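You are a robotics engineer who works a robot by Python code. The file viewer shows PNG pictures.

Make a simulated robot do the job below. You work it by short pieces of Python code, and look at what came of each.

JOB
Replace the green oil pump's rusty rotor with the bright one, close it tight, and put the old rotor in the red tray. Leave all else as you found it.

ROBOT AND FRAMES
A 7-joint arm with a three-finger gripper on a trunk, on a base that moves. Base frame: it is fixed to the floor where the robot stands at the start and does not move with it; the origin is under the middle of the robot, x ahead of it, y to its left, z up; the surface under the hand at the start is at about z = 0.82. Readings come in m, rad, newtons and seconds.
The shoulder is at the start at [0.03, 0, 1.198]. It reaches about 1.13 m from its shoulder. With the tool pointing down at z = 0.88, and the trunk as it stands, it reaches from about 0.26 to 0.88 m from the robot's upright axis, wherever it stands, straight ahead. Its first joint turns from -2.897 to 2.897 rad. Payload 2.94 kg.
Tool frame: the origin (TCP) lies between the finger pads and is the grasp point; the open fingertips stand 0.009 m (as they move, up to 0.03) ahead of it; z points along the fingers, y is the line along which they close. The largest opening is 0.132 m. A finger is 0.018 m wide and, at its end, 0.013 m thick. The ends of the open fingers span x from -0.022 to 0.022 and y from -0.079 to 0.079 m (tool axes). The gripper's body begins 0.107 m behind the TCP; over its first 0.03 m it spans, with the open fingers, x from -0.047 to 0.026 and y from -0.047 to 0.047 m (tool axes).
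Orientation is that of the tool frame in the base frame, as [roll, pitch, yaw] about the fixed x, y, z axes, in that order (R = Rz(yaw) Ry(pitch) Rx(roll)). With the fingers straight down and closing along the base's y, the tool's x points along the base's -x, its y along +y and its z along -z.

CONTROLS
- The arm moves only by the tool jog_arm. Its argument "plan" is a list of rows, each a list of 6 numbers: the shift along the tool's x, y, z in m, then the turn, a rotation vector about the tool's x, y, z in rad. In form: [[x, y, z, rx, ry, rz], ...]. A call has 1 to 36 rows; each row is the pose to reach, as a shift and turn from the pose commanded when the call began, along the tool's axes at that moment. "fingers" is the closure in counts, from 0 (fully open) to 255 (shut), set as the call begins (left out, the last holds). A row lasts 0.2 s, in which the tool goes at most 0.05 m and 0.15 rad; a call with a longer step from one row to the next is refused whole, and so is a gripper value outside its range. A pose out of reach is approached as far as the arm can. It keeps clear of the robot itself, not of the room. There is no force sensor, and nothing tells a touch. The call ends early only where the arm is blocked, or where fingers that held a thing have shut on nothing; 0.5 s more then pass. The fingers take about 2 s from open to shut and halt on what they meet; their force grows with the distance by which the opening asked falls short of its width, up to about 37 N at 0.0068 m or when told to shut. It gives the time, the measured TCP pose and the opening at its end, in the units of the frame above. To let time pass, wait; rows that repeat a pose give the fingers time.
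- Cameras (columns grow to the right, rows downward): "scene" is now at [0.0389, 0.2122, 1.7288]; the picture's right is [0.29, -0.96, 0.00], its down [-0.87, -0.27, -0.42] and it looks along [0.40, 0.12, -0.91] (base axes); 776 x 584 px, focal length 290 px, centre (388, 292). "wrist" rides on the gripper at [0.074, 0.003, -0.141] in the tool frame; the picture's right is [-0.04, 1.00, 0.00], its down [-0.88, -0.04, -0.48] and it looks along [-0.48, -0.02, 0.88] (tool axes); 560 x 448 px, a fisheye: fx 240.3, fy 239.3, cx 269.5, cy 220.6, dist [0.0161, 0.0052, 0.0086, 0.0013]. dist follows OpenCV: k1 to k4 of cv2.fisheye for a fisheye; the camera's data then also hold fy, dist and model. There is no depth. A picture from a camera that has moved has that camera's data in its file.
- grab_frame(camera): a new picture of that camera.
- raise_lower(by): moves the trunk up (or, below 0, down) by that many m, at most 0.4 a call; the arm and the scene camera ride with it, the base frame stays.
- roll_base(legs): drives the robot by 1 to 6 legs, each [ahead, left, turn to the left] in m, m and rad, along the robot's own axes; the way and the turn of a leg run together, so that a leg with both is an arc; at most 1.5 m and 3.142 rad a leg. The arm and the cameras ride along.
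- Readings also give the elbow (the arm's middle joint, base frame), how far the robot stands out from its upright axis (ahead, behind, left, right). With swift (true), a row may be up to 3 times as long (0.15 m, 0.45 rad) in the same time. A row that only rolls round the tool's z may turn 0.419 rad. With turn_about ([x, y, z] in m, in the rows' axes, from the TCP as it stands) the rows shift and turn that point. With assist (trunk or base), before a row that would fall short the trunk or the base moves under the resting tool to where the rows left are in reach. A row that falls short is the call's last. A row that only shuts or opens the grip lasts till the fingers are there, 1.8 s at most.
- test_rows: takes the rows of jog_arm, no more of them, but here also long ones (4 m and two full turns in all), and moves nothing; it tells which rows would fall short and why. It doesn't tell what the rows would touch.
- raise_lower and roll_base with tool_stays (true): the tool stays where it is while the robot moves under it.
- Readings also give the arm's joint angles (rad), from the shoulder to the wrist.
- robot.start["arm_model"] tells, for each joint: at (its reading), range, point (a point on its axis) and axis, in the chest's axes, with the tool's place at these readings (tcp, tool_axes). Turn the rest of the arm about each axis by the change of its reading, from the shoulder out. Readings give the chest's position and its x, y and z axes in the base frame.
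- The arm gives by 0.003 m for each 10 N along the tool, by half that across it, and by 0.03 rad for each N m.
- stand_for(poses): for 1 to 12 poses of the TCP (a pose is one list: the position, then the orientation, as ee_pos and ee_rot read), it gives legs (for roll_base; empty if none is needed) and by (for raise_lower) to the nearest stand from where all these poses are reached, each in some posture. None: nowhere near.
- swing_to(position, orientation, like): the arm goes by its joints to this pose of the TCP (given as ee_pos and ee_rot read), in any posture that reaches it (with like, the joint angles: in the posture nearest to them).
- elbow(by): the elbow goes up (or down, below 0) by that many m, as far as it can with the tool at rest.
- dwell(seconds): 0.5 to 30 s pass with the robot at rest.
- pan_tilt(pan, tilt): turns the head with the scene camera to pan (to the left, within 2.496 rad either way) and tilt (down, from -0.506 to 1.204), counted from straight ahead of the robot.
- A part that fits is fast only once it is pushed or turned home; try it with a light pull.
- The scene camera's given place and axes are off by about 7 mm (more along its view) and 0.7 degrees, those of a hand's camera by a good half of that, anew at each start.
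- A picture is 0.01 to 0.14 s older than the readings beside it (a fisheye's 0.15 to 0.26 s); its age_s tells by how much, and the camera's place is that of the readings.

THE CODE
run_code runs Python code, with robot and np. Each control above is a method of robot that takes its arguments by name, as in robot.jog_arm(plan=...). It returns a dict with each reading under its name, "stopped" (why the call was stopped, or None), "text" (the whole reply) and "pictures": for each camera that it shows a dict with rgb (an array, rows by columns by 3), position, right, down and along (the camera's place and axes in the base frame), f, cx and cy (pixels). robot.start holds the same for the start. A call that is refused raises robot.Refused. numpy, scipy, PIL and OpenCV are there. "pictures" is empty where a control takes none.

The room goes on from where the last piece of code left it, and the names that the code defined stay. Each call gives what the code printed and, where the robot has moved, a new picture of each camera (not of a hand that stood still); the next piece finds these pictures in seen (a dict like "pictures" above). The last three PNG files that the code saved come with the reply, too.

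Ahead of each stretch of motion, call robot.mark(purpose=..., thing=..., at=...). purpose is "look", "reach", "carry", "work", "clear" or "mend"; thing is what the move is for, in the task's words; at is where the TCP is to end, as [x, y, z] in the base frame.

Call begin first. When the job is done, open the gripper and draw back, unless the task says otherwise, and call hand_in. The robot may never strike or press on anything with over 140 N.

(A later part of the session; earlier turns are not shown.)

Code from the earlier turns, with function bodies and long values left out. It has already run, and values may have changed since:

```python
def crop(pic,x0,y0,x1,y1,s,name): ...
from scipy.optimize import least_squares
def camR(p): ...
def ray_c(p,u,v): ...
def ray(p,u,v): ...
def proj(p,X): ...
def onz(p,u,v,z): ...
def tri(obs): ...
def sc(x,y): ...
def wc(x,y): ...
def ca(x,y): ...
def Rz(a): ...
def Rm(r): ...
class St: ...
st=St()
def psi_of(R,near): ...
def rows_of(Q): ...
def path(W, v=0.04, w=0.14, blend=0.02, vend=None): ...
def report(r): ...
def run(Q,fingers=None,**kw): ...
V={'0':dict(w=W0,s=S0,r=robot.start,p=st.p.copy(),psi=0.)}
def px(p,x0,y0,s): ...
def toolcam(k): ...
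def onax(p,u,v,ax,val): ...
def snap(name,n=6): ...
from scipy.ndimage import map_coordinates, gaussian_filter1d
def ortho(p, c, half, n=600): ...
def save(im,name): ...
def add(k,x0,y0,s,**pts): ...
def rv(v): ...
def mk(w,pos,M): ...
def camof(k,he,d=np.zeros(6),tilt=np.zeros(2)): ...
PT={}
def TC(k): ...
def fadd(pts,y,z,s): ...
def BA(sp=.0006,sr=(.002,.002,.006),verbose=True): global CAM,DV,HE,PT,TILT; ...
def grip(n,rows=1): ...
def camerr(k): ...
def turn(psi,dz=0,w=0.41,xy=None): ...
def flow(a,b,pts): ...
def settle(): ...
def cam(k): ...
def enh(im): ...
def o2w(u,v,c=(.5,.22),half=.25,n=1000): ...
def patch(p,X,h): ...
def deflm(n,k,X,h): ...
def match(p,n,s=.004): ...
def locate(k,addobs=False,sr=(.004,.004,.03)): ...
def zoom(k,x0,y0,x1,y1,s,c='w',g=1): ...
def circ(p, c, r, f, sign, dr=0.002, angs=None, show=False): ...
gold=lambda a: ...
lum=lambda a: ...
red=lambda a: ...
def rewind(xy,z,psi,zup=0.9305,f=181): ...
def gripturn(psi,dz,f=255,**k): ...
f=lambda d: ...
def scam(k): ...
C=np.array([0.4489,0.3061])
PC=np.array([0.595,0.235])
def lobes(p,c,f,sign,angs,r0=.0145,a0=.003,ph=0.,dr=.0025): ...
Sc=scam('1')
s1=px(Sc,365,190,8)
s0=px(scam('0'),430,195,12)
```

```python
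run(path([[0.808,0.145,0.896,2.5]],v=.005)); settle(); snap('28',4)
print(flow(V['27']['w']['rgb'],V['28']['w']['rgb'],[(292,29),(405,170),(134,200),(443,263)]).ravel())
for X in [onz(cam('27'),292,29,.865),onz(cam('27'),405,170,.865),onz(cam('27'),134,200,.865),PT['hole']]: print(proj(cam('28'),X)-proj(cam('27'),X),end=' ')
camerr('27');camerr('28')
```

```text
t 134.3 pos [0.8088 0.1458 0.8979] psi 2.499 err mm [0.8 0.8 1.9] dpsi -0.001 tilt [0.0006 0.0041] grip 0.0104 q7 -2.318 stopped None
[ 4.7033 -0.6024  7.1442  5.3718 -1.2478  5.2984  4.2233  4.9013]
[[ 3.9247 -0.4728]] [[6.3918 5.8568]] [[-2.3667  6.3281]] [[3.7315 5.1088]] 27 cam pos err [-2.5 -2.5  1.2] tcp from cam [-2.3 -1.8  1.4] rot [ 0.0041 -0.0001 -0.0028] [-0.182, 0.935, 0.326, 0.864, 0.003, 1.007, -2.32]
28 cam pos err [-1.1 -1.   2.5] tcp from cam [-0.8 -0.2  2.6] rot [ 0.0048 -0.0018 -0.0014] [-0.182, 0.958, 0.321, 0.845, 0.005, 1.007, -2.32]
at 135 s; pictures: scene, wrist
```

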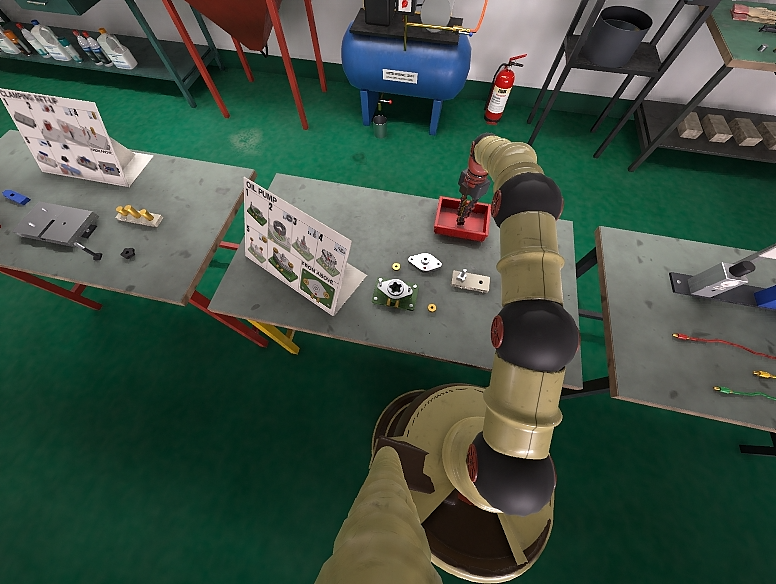

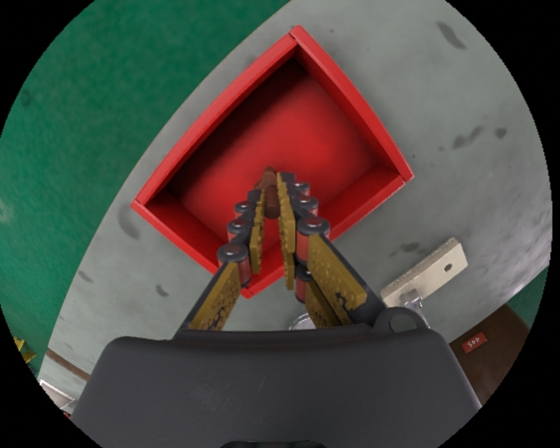

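```python
run([[0.808,0.145,0.892,2.5]])
robot.mark(purpose='clear',thing="rusty rotor",at=[0.808,0.145,0.892])
grip(175); snap('29',3)
crop(V['29']['w'],120,60,440,330,3.5,'a.png')
NW=np.array([0.5655,0.0955]); PSN=3.05+0.51-0.07-np.pi/2
robot.mark(purpose='reach',thing="bright rotor",at=[*NW,0.901])
run(path([[0.808,0.145,0.965,2.4],[*NW,0.96,PSN],[*NW,0.935,PSN]],v=.048,blend=.025,vend=.003)); settle(); snap('30',5); locate('30',True)
save(ortho(cam('30'),[*NW,.853],.05,1000),'b.png'); crop(V['30']['s'],410,160,520,260,9,'c.png')
```

```text
t 135.2 pos [0.8084 0.1456 0.8979] psi 2.499 err mm [0.4 0.6 5.9] dpsi -0.001 tilt [0.0018 0.0057] grip 0.0104 q7 -2.321 stopped None
t 136.4 pos [0.8086 0.1449 0.8939] psi 2.499 err mm [ 0.6 -0.1  1.9] dpsi -0.001 tilt [0.0018 0.0057] grip 0.0417 q7 -2.32 stopped None
t 138.8 pos [0.5652 0.0952 0.9353] psi 1.918 err mm [-0.3 -0.3  0.3] dpsi -0.002 tilt [0.002 0.005] grip 0.0417 q7 -1.752 stopped None
30 hand off aim mm [-1.45 -1.44  0.45] rot [ 0.0063 -0.0042 -0.0022] n 12 med px 0.23 z 0.9355
at 139 s; pictures: scene, wrist, a.png, b.png, c.png
```

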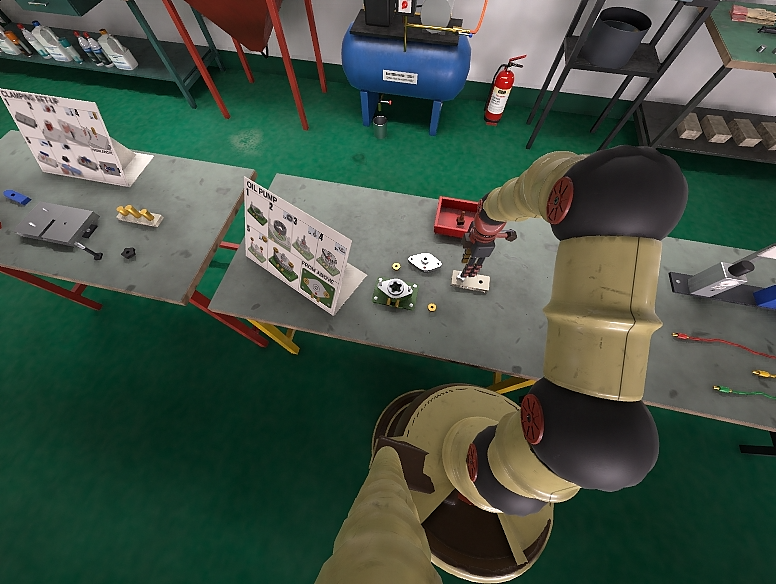

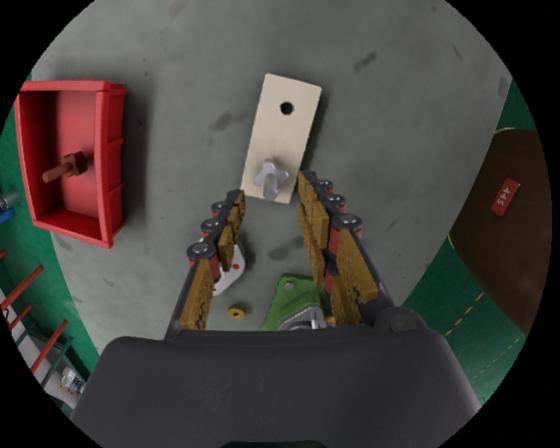

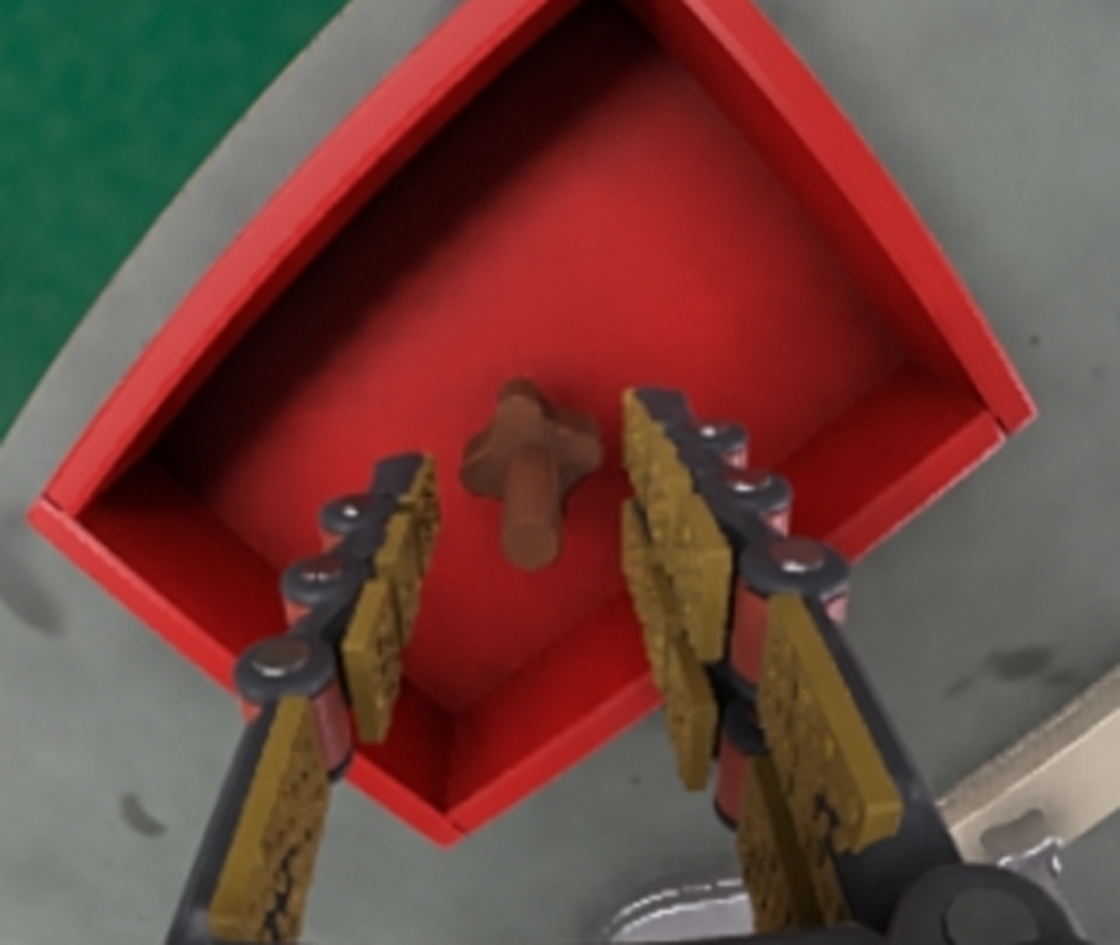

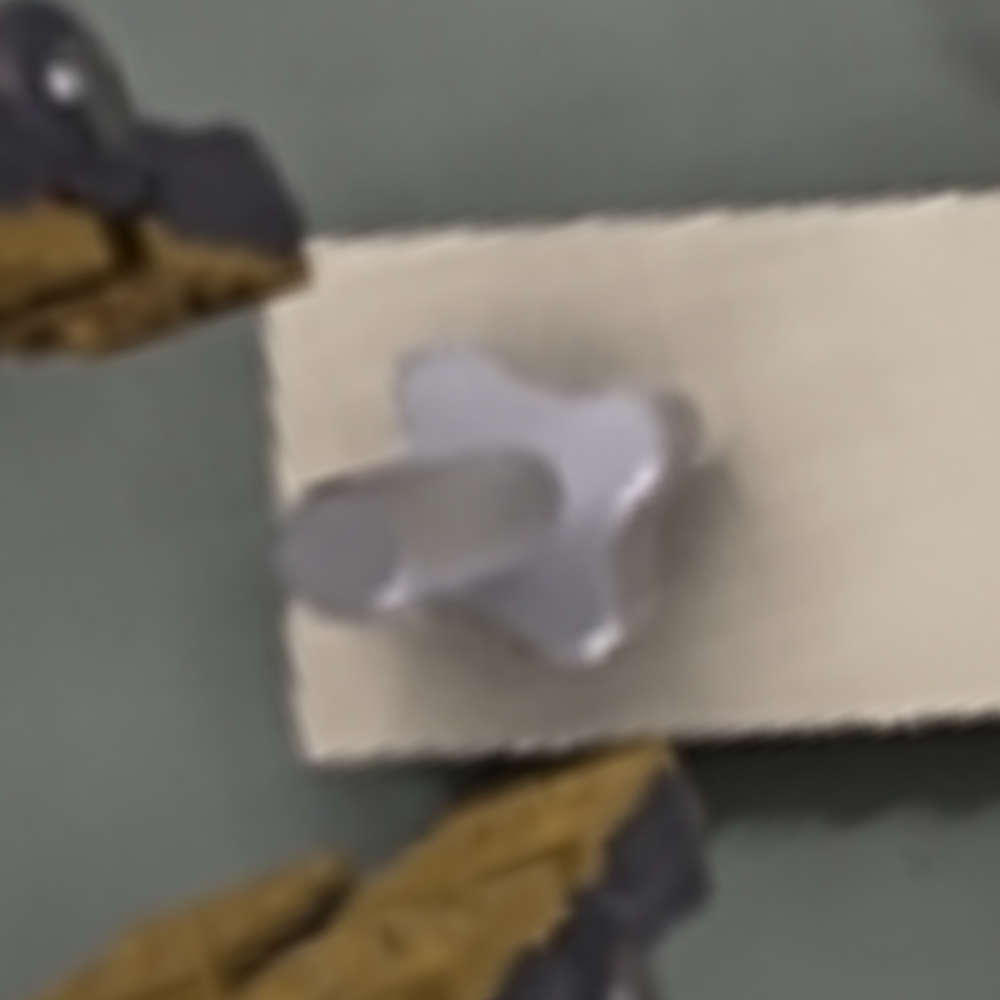

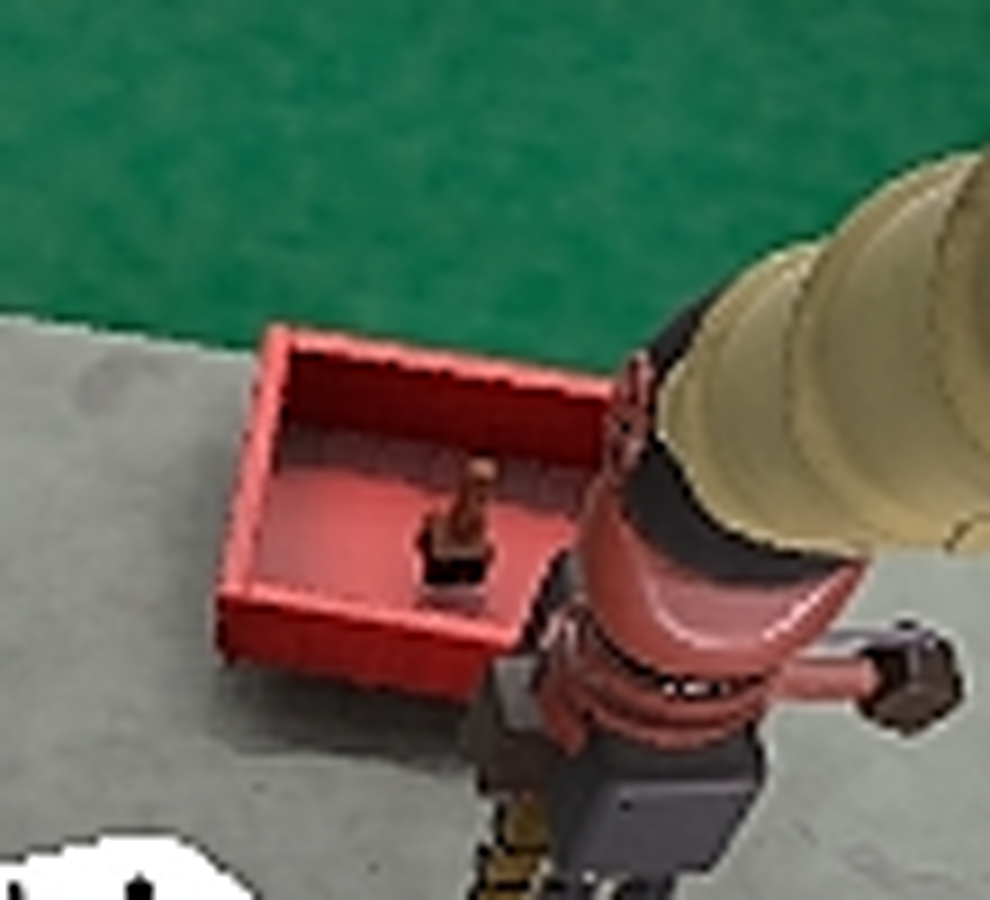

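```python
blue=lambda a:a[...,2]-.8*a[...,0]
qn=lobes(cam('30'),[*NW,.853],blue,-1,np.r_[np.arange(-200,55,3)],ph=.51);print(qn)
top=onz(cam('30'),*proj(cam('30'),np.r_[o2w(342,551,NW,.05),.853])[0],.894);print(top)
hand=V['30']['p']+DV['30'][:3]; ty=np.array([-np.sin(PSN),np.cos(PSN)])
tgt=(qn[:2]+top[:2])/2-0.0007*ty-DV['30'][:2]*0.8; print(hand,tgt)
run(path([[*tgt,0.9008,PSN]]),fingers=205); grip(255); snap('31',5); locate('31')
save(np.hstack([zoom(k,240,150,310,230,9,g=1.4) for k in ['25','31']]),'a.png')
```

```text
[0.5652 0.0945 0.0142 0.0029 0.5115 0.0003]
[0.5651 0.0954 0.894 ]
[0.5641 0.0941 0.9355] [0.567  0.0963]
t 140.4 pos [0.5677 0.096  0.9013] psi 1.918 err mm [ 0.7 -0.3  0.5] dpsi -0.002 tilt [0.002 0.005] grip 0.0257 q7 -1.751 stopped None
t 141.5 pos [0.5658 0.0954 0.9002] psi 1.918 err mm [-1.2 -0.9 -0.6] dpsi -0.002 tilt [0.0001 0.0043] grip 0.0107 q7 -1.751 stopped None
31 hand off aim mm [-0.93 -1.69 -0.34] rot [ 0.0033 -0.0023 -0.0021] n 12 med px 0.28 z 0.9005
at 142 s; pictures: scene, wrist, a.png
```

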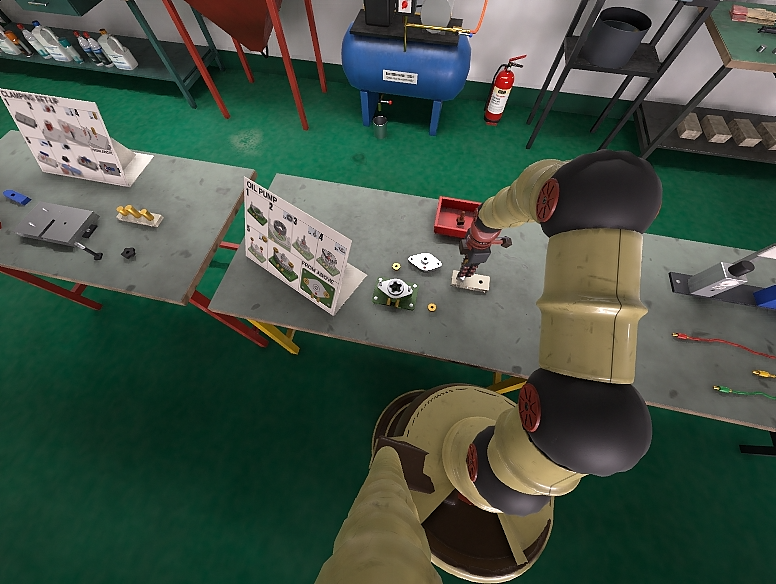

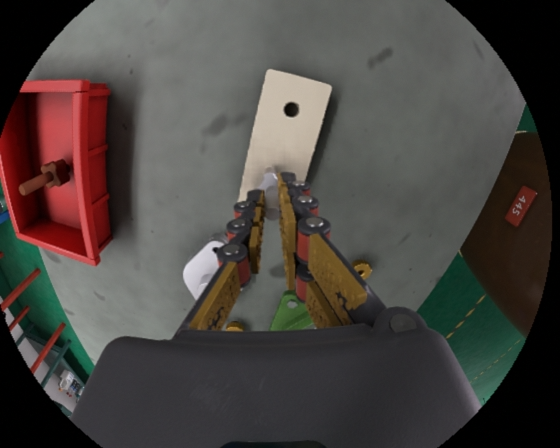

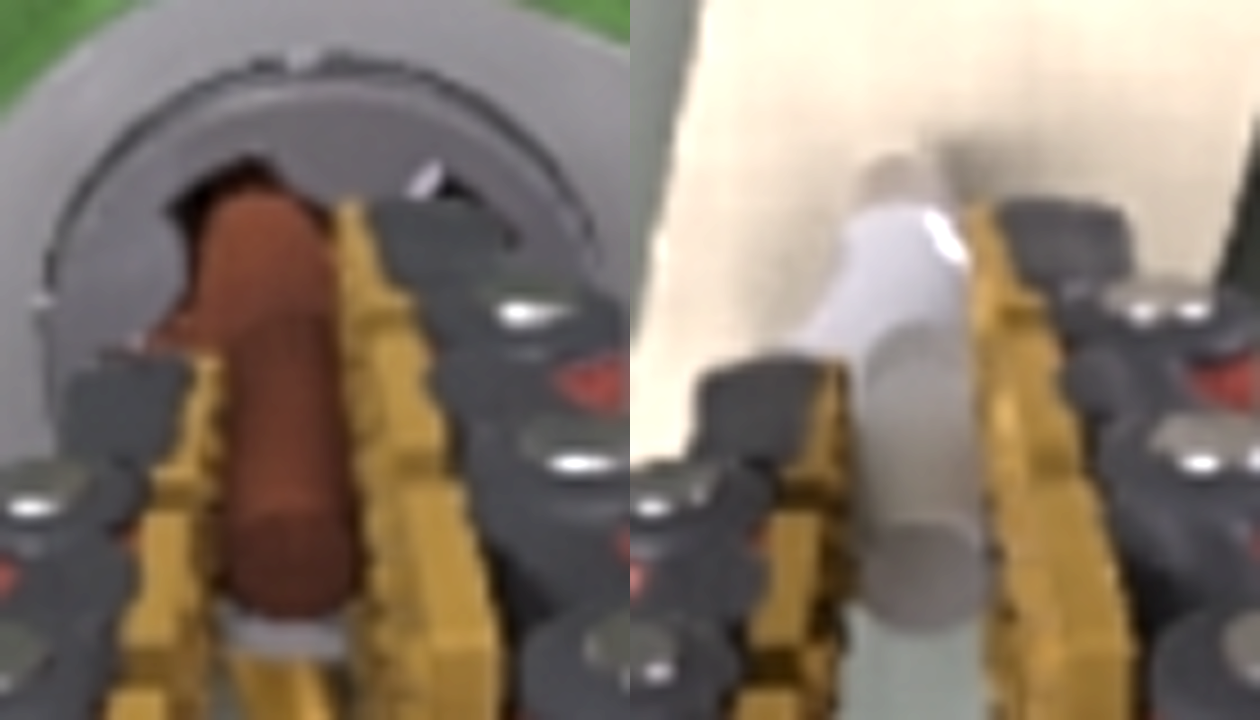

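```python
RC=np.array([0.4495,0.3083])
robot.mark(purpose='carry',thing="bright rotor",at=[*RC,0.917])
run(path([[*st.p[:2],0.945,PSN],[0.52,0.19,0.99,2.5],[*RC,0.99,3.05],[*RC,0.953,3.05]],blend=.018,vend=.002)); settle(); snap('32',6); locate('32',True)
save(np.hstack([zoom(k,240,140,310,230,9,g=1.4) for k in ['26','32']]),'a.png'); save(ortho(cam('32'),[*C,.871],.065,1040),'b.png')
print(V['25']['p']+DV['25'][:3],V['32']['p']+DV['32'][:3])
```

```text
t 144.5 pos [0.4493 0.3086 0.9555] psi 3.046 err mm [-0.2  0.3  2.5] dpsi -0.004 tilt [0.003  0.0003] grip 0.0107 q7 -2.41 stopped None
32 hand off aim mm [-0.3  -0.94  0.48] rot [-0.0005 -0.0037 -0.0054] n 18 med px 0.09 z 0.9535
[0.4488 0.3075 0.9174] [0.4492 0.3074 0.9535]
at 145 s; pictures: scene, wrist, a.png, b.png
```

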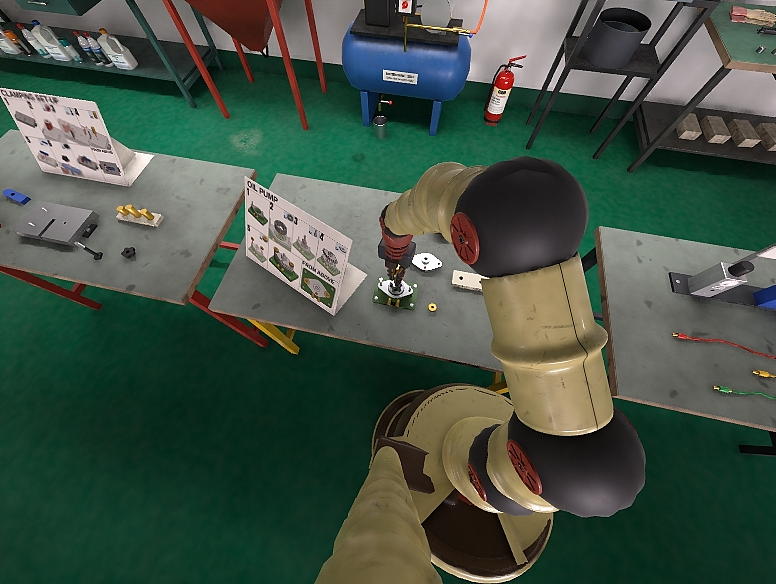

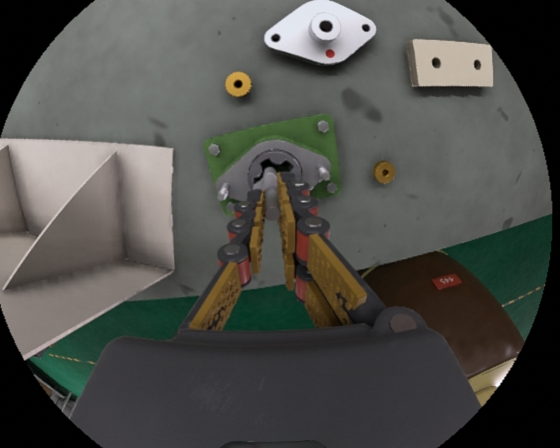

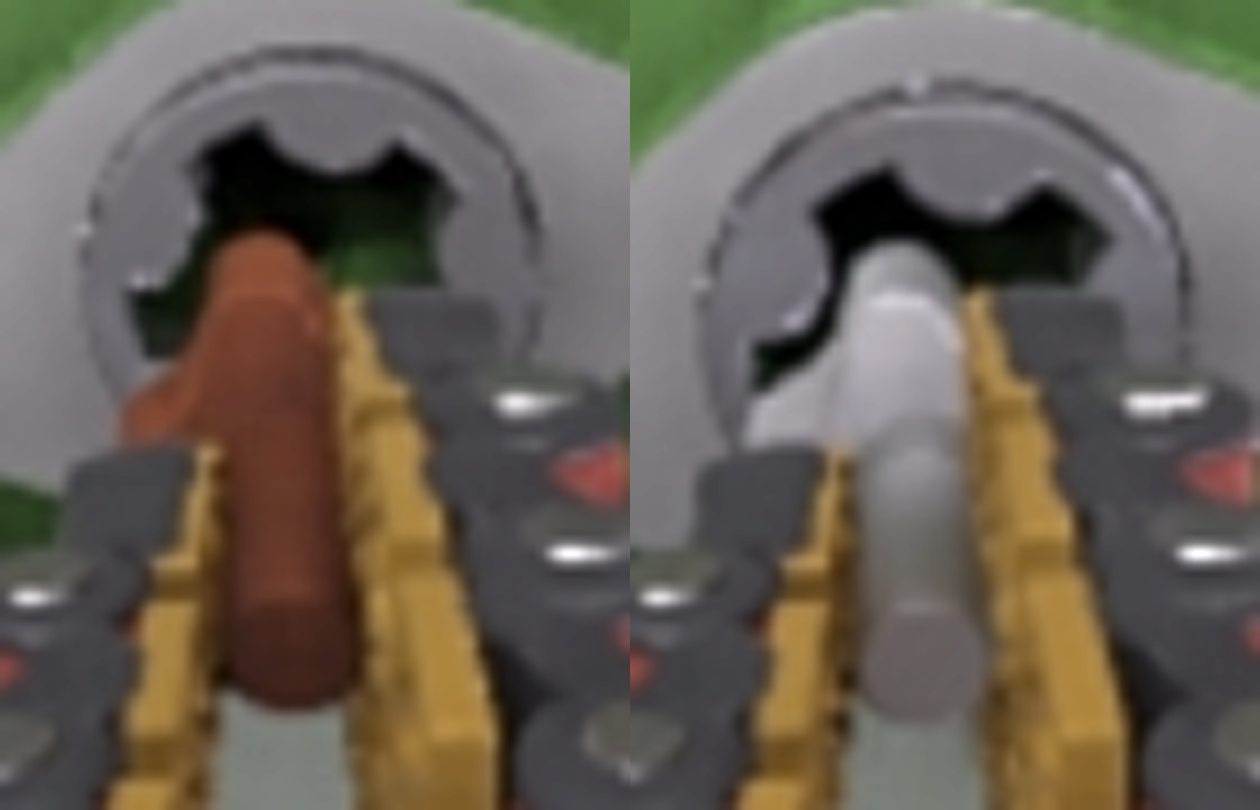

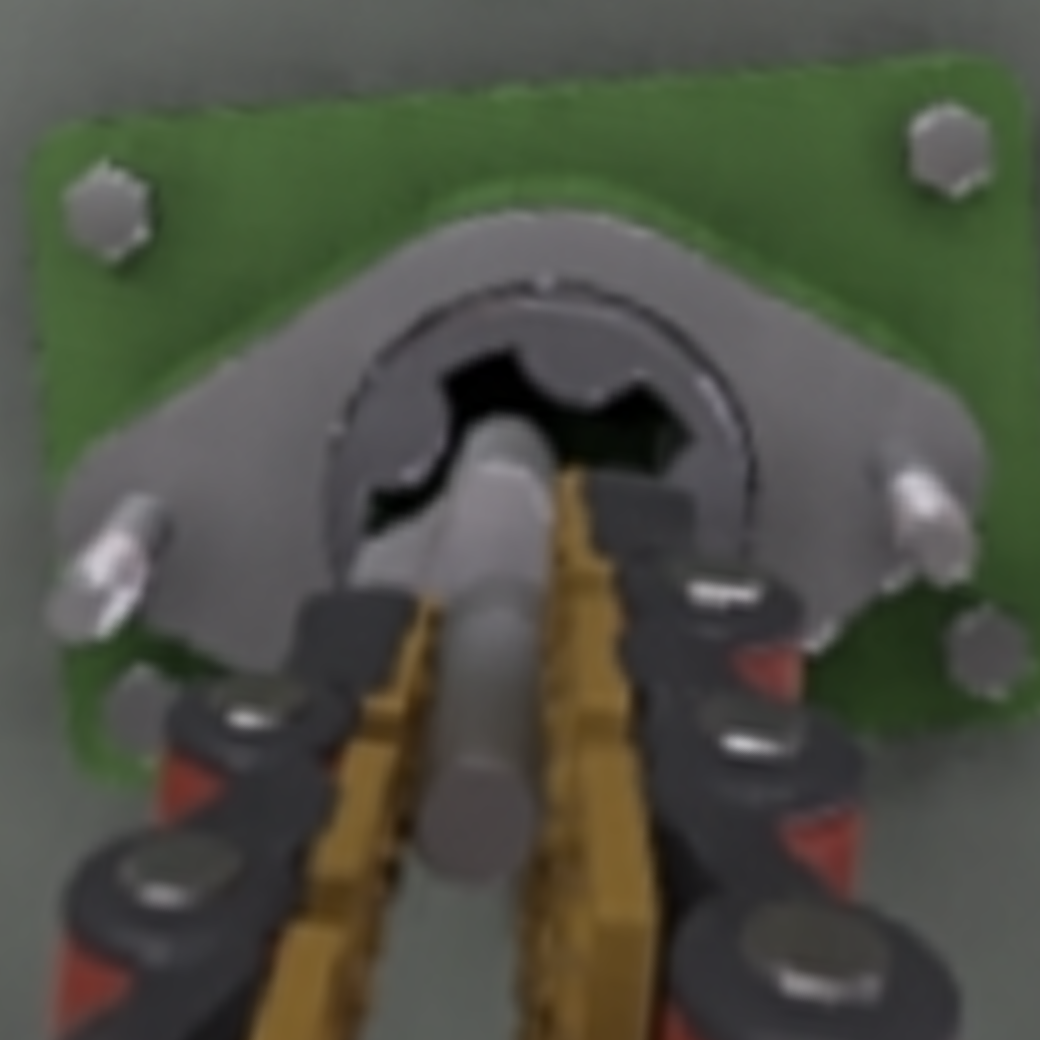

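```python
run([[*RC,0.946,3.07],[*RC,0.940,3.075],[*RC,0.936,3.075],[*RC,0.933,3.075],[*RC,0.930,3.075]]); settle(); snap('33',5); locate('33')
save(np.hstack([zoom(k,240,140,310,230,9,g=1.4) for k in ['25','33']]),'a.png')
```

```text
t 146.5 pos [0.4502 0.3086 0.9323] psi 3.073 err mm [0.7 0.3 2.3] dpsi -0.002 tilt [ 0.0005 -0.0076] grip 0.0107 q7 -2.429 stopped None
33 hand off aim mm [0.29 0.13 0.26] rot [-0.0055 -0.0021 -0.0021] n 17 med px 0.14 z 0.9303
at 147 s; pictures: scene, wrist, a.png
```

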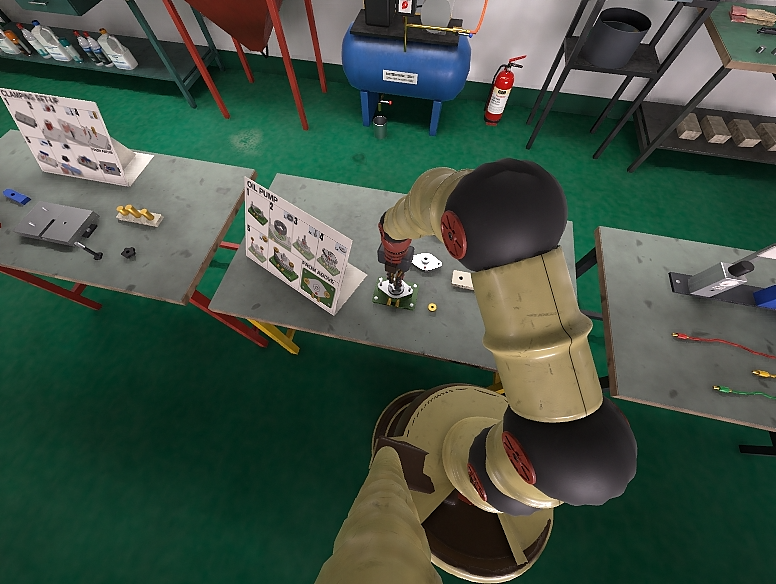

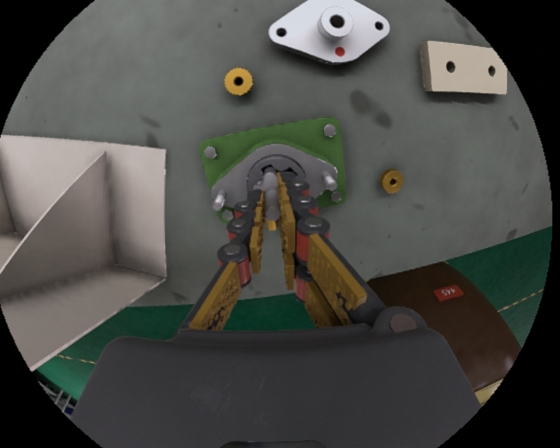

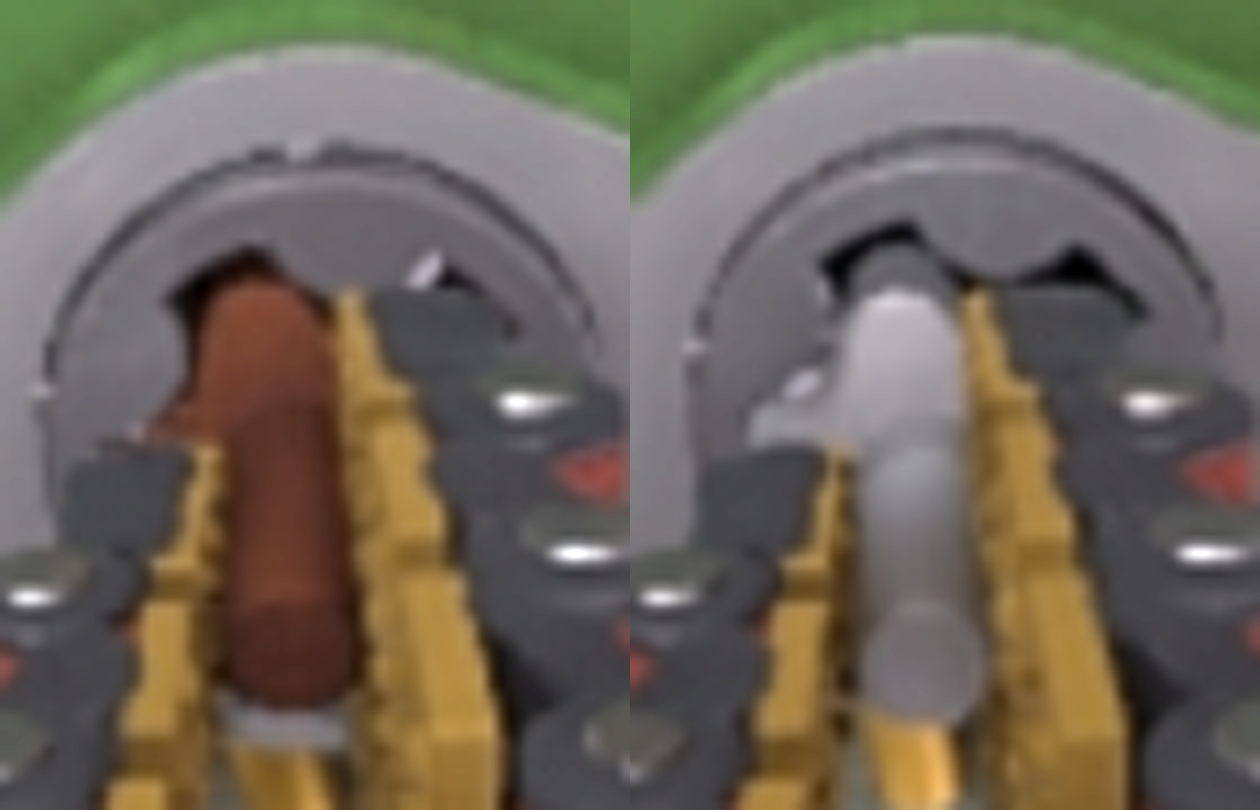

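```python
RC=np.array([0.4493,0.3078])
robot.mark(purpose='work',thing="bright rotor",at=[*RC,0.9135])
run([[*RC,z,3.075] for z in(0.927,0.924,0.920,0.916,0.9135)]); settle(); snap('34',5); locate('34')
save(np.hstack([zoom(k,240,140,310,230,9,g=1.4) for k in ['25','34']]),'a.png')
```

```text
t 148.1 pos [0.45   0.3068 0.9196] psi 3.072 err mm [ 0.7 -1.   6.1] dpsi -0.003 tilt [ 0.001  -0.0007] grip 0.0107 q7 -2.438 stopped None
34 hand off aim mm [0.22 0.14 4.27] rot [-0.0046  0.0005 -0.0013] n 14 med px 0.11 z 0.9178
at 149 s; pictures: scene, wrist, a.png
```

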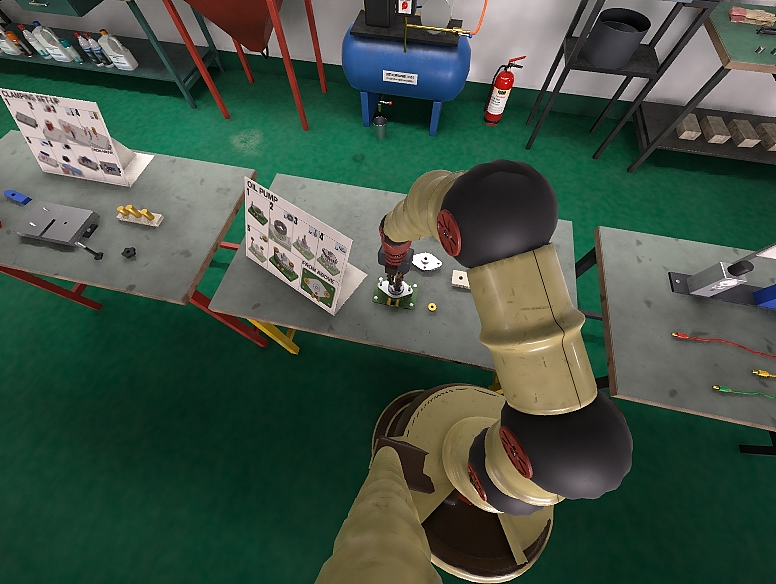

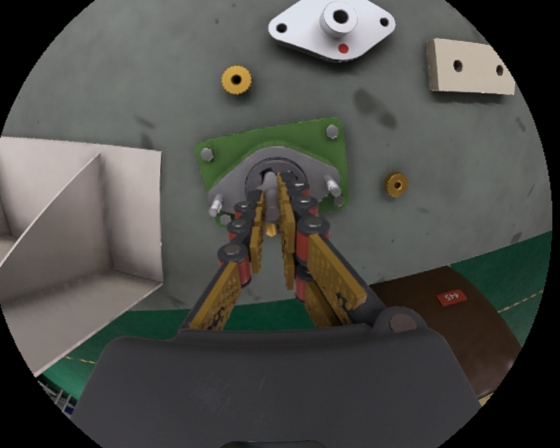

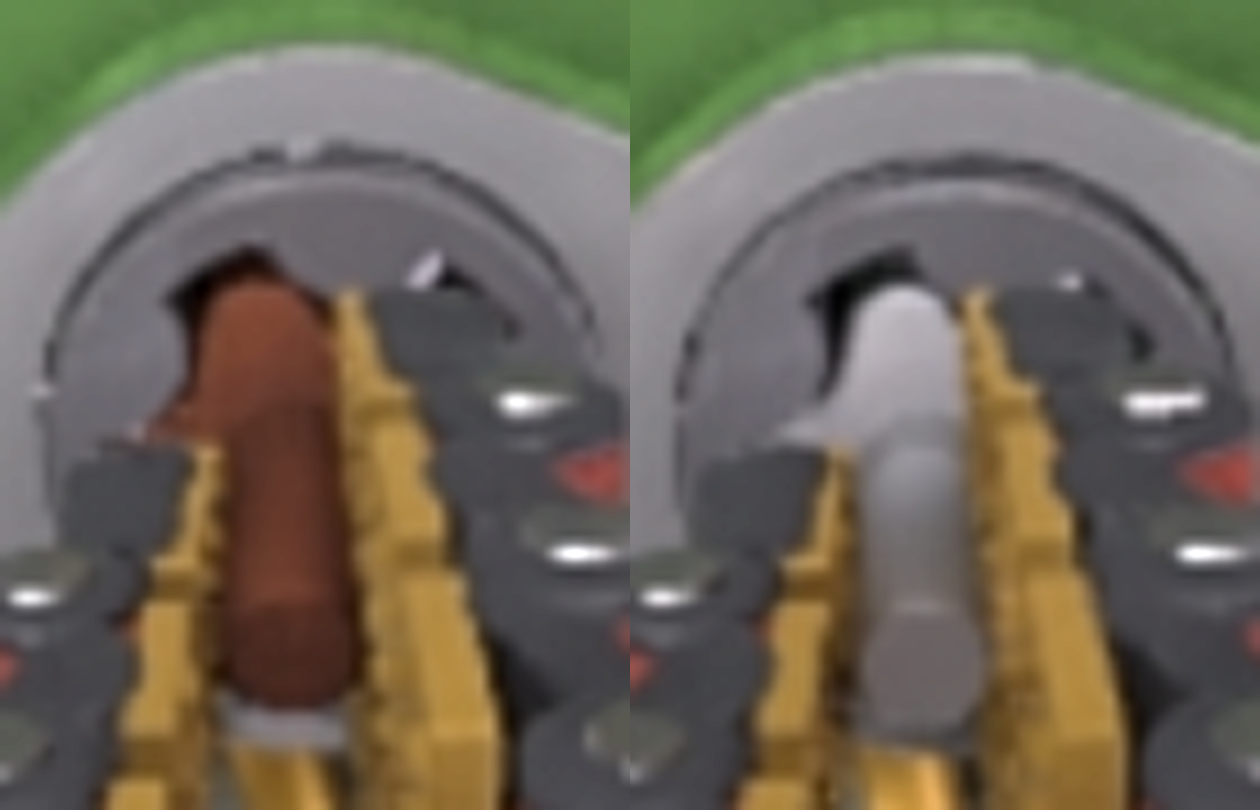

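```python
robot.mark(purpose='clear',thing="bright rotor",at=[*RC,0.9135])
grip(172); snap('35',5); locate('35',True)
save(ortho(cam('35'),[*C,.871],.065,1040),'b.png')
save(np.hstack([ortho(cam(k),[*C,.9108],.02,400) for k in['20','24','35']]),'a.png')
```

```text
t 149.9 pos [0.4499 0.3093 0.9134] psi 3.073 err mm [ 0.6  1.5 -0.1] dpsi -0.002 tilt [0.0022 0.0034] grip 0.0422 q7 -2.445 stopped None
35 hand off aim mm [-1.04 -0.18 -0.56] rot [ 0.0016 -0.0013 -0.0013] n 15 med px 0.14 z 0.9129
at 150 s; pictures: scene, wrist, b.png, a.png
```

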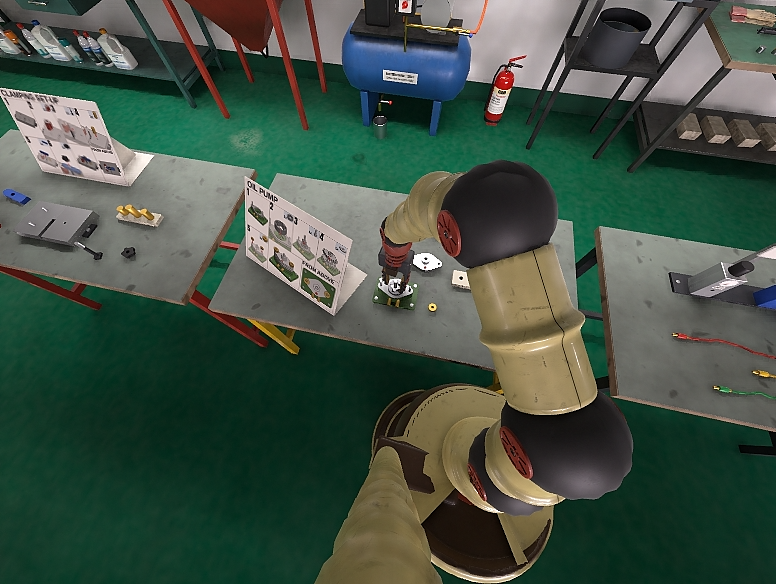

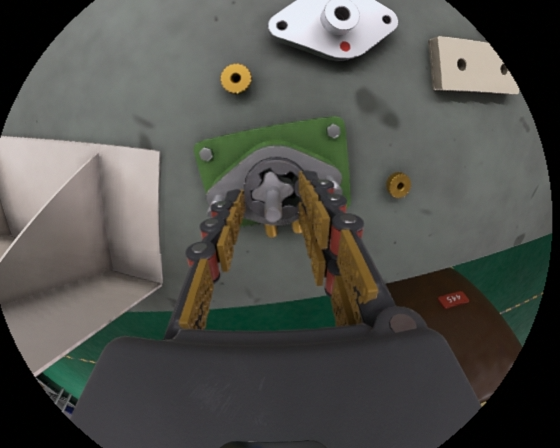

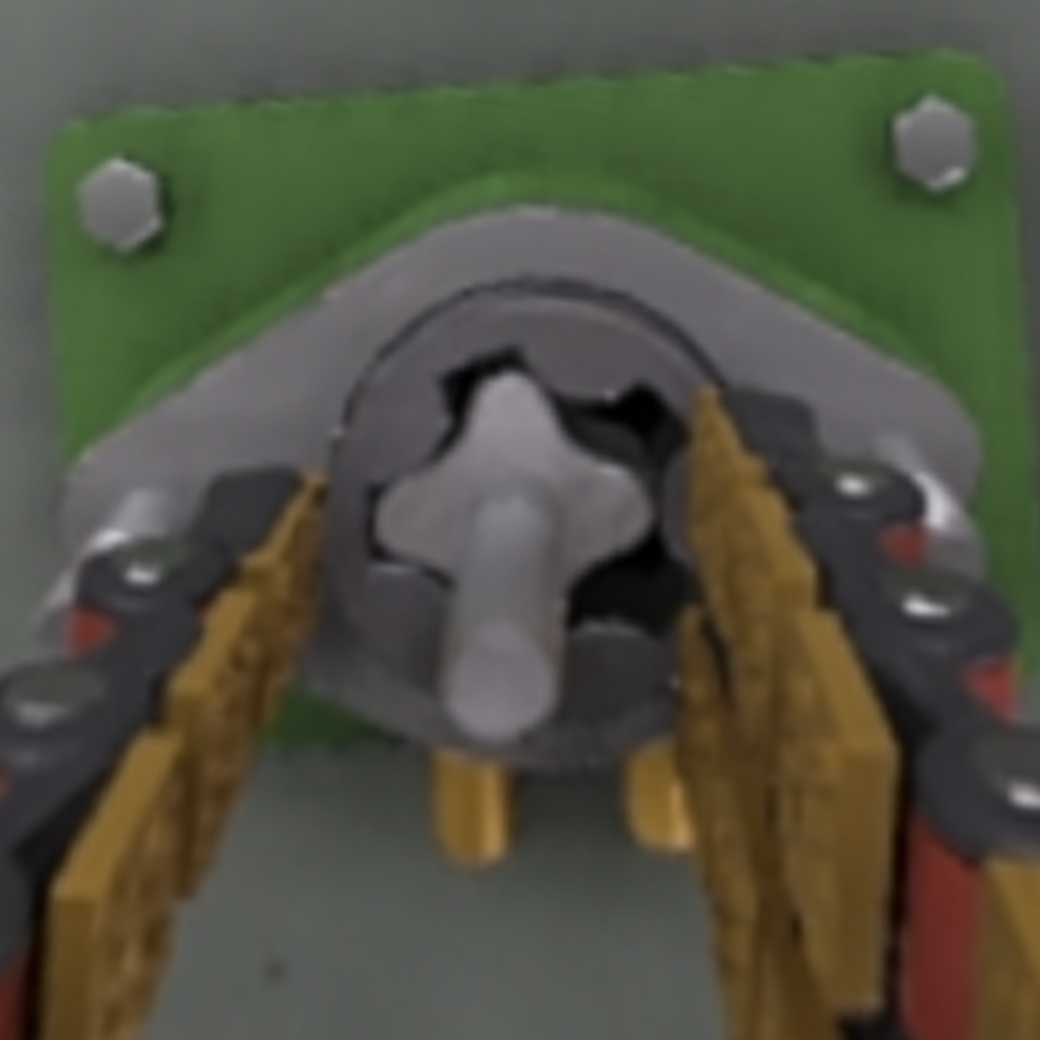

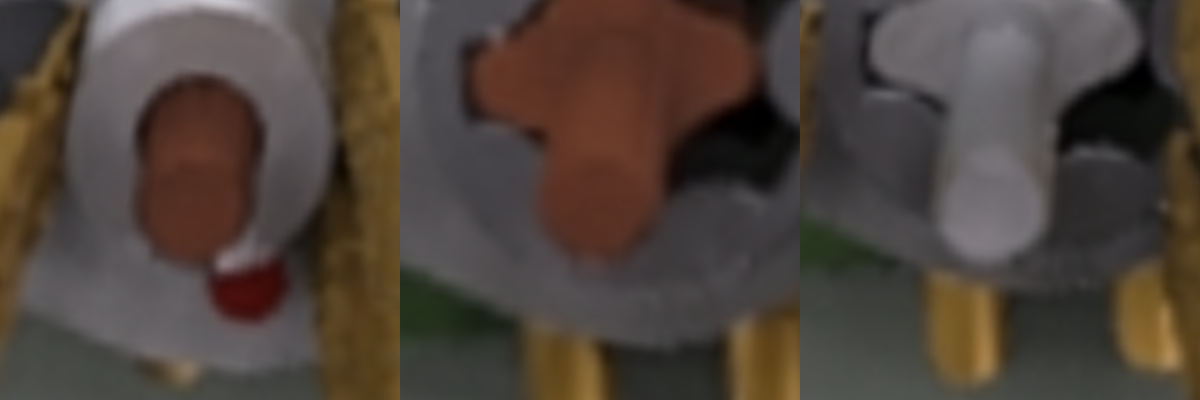

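```python
robot.mark(purpose='reach',thing="oil pump's cover",at=[*PC,0.866])
run(path([[*RC,0.957,3.07],[*PC,0.95,3.05],[0.5953,0.2348,0.866,3.05]],blend=.012,vend=.001)); settle(); snap('36',4); locate('36')
save(np.vstack([zoom(k,190,135,360,245,5) for k in ['20','36']]),'a.png')
```

```text
t 152.4 pos [0.5956 0.2354 0.8672] psi 3.046 err mm [0.3 0.6 1.2] dpsi -0.004 tilt [0.003  0.0003] grip 0.0422 q7 -2.656 stopped None
36 hand off aim mm [ 0.87 -1.13  0.99] rot [ 0.0015 -0.0032 -0.0016] n 11 med px 0.23 z 0.8670
at 153 s; pictures: scene, wrist, a.png
```

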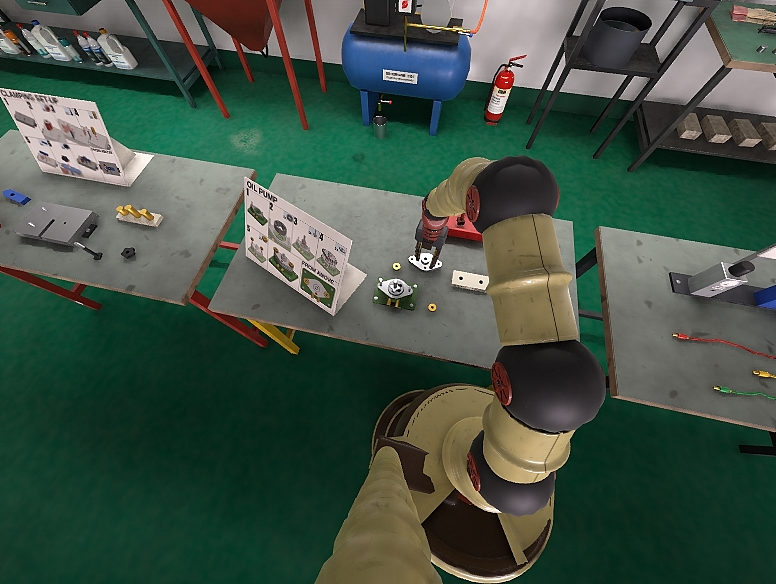

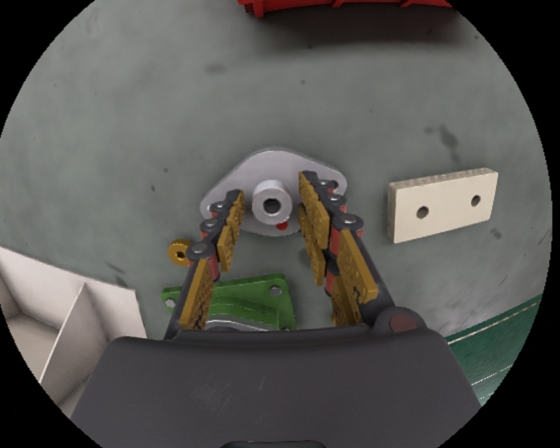

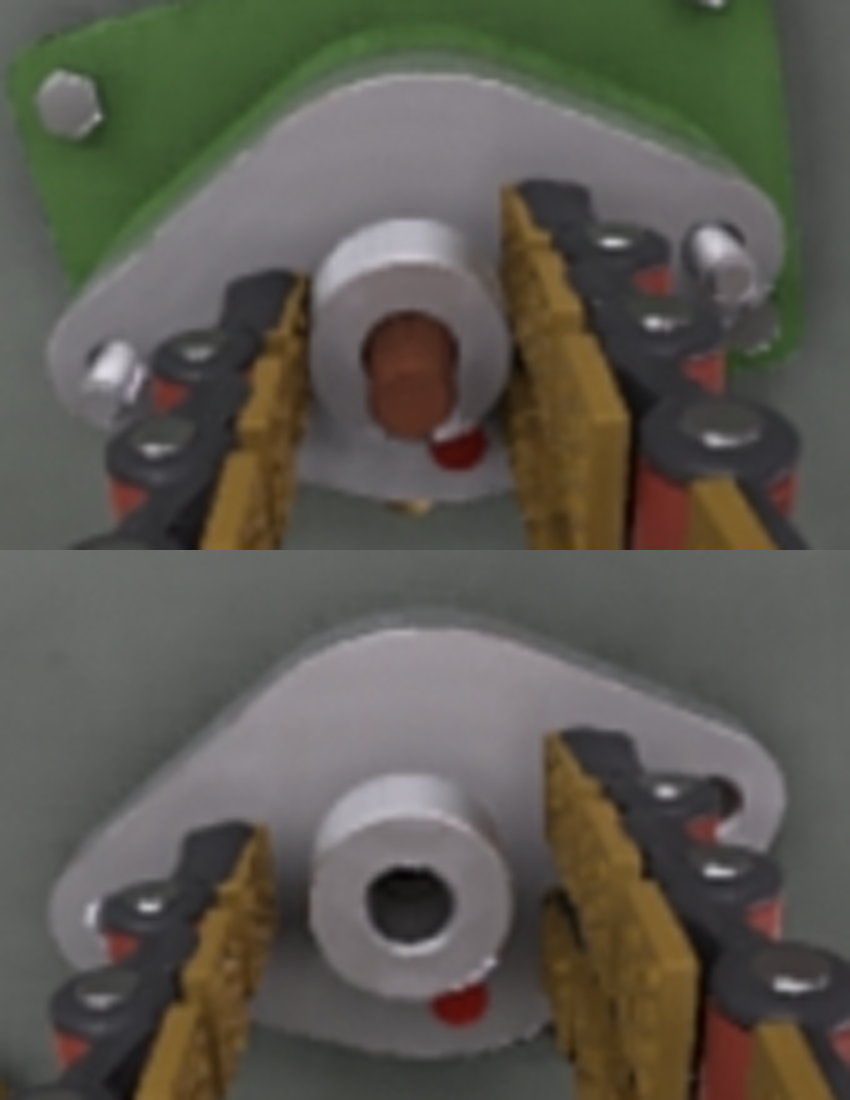

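```python
grip(255)
CC=np.array([0.4490,0.3075])
robot.mark(purpose='carry',thing="oil pump's cover",at=[*CC,0.912])
run(path([[0.5953,0.2348,0.92,3.05],[0.53,0.267,0.975,3.05],[*CC,0.975,3.05],[*CC,0.963,3.05]],blend=.02,vend=.001)); settle(); snap('37',6); locate('37',True)
save(np.vstack([zoom(k,190,135,360,245,5) for k in ['21','37']]),'a.png')
def coverpose(k):
    p=cam(k); z=V[k]['p'][2]+DV[k][2]-0.9117; h=V[k]['p']+DV[k][:3]
    o=[]
    for c,r,zz in(((.4463,.3557),.0052,.8793),((.4536,.2571),.0052,.8793),((.4497,.3064),.015,.896)):
        o.append(np.array([*c,zz+z]))
    return o
pts=[(213,208),(332,185),(272,205),(281,225)]
print(flow(V['21']['w']['rgb'],V['37']['w']['rgb'],pts))
for k in['20','21','37']: print(k,V[k]['p']+DV[k][:3],DV[k][3:])
```

```text
t 154.0 pos [0.5951 0.235  0.8671] psi 3.049 err mm [-0.2  0.2  1.1] dpsi -0.001 tilt [-0.0001 -0.0016] grip 0.0295 q7 -2.655 stopped None
t 156.5 pos [0.4467 0.308  0.9629] psi 3.047 err mm [-2.3  0.5 -0.1] dpsi -0.003 tilt [0.0022 0.0024] grip 0.0295 q7 -2.417 stopped None
37 hand off aim mm [-1.34 -0.13  0.1 ] rot [ 0.0029 -0.002  -0.0021] n 16 med px 0.12 z 0.9631
[[ 0.1474  1.5468]
 [ 0.1627 -0.1725]
 [ 0.0144  0.1443]
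 [ 0.7205  0.5321]]
20 [0.4478 0.3069 0.9117] [-0.0045 -0.     -0.0017]
21 [0.4488 0.3066 0.9697] [-0.003   0.0001 -0.0013]
37 [0.4477 0.3074 0.9631] [ 0.0029 -0.002  -0.0021]
at 157 s; pictures: scene, wrist, a.png
```

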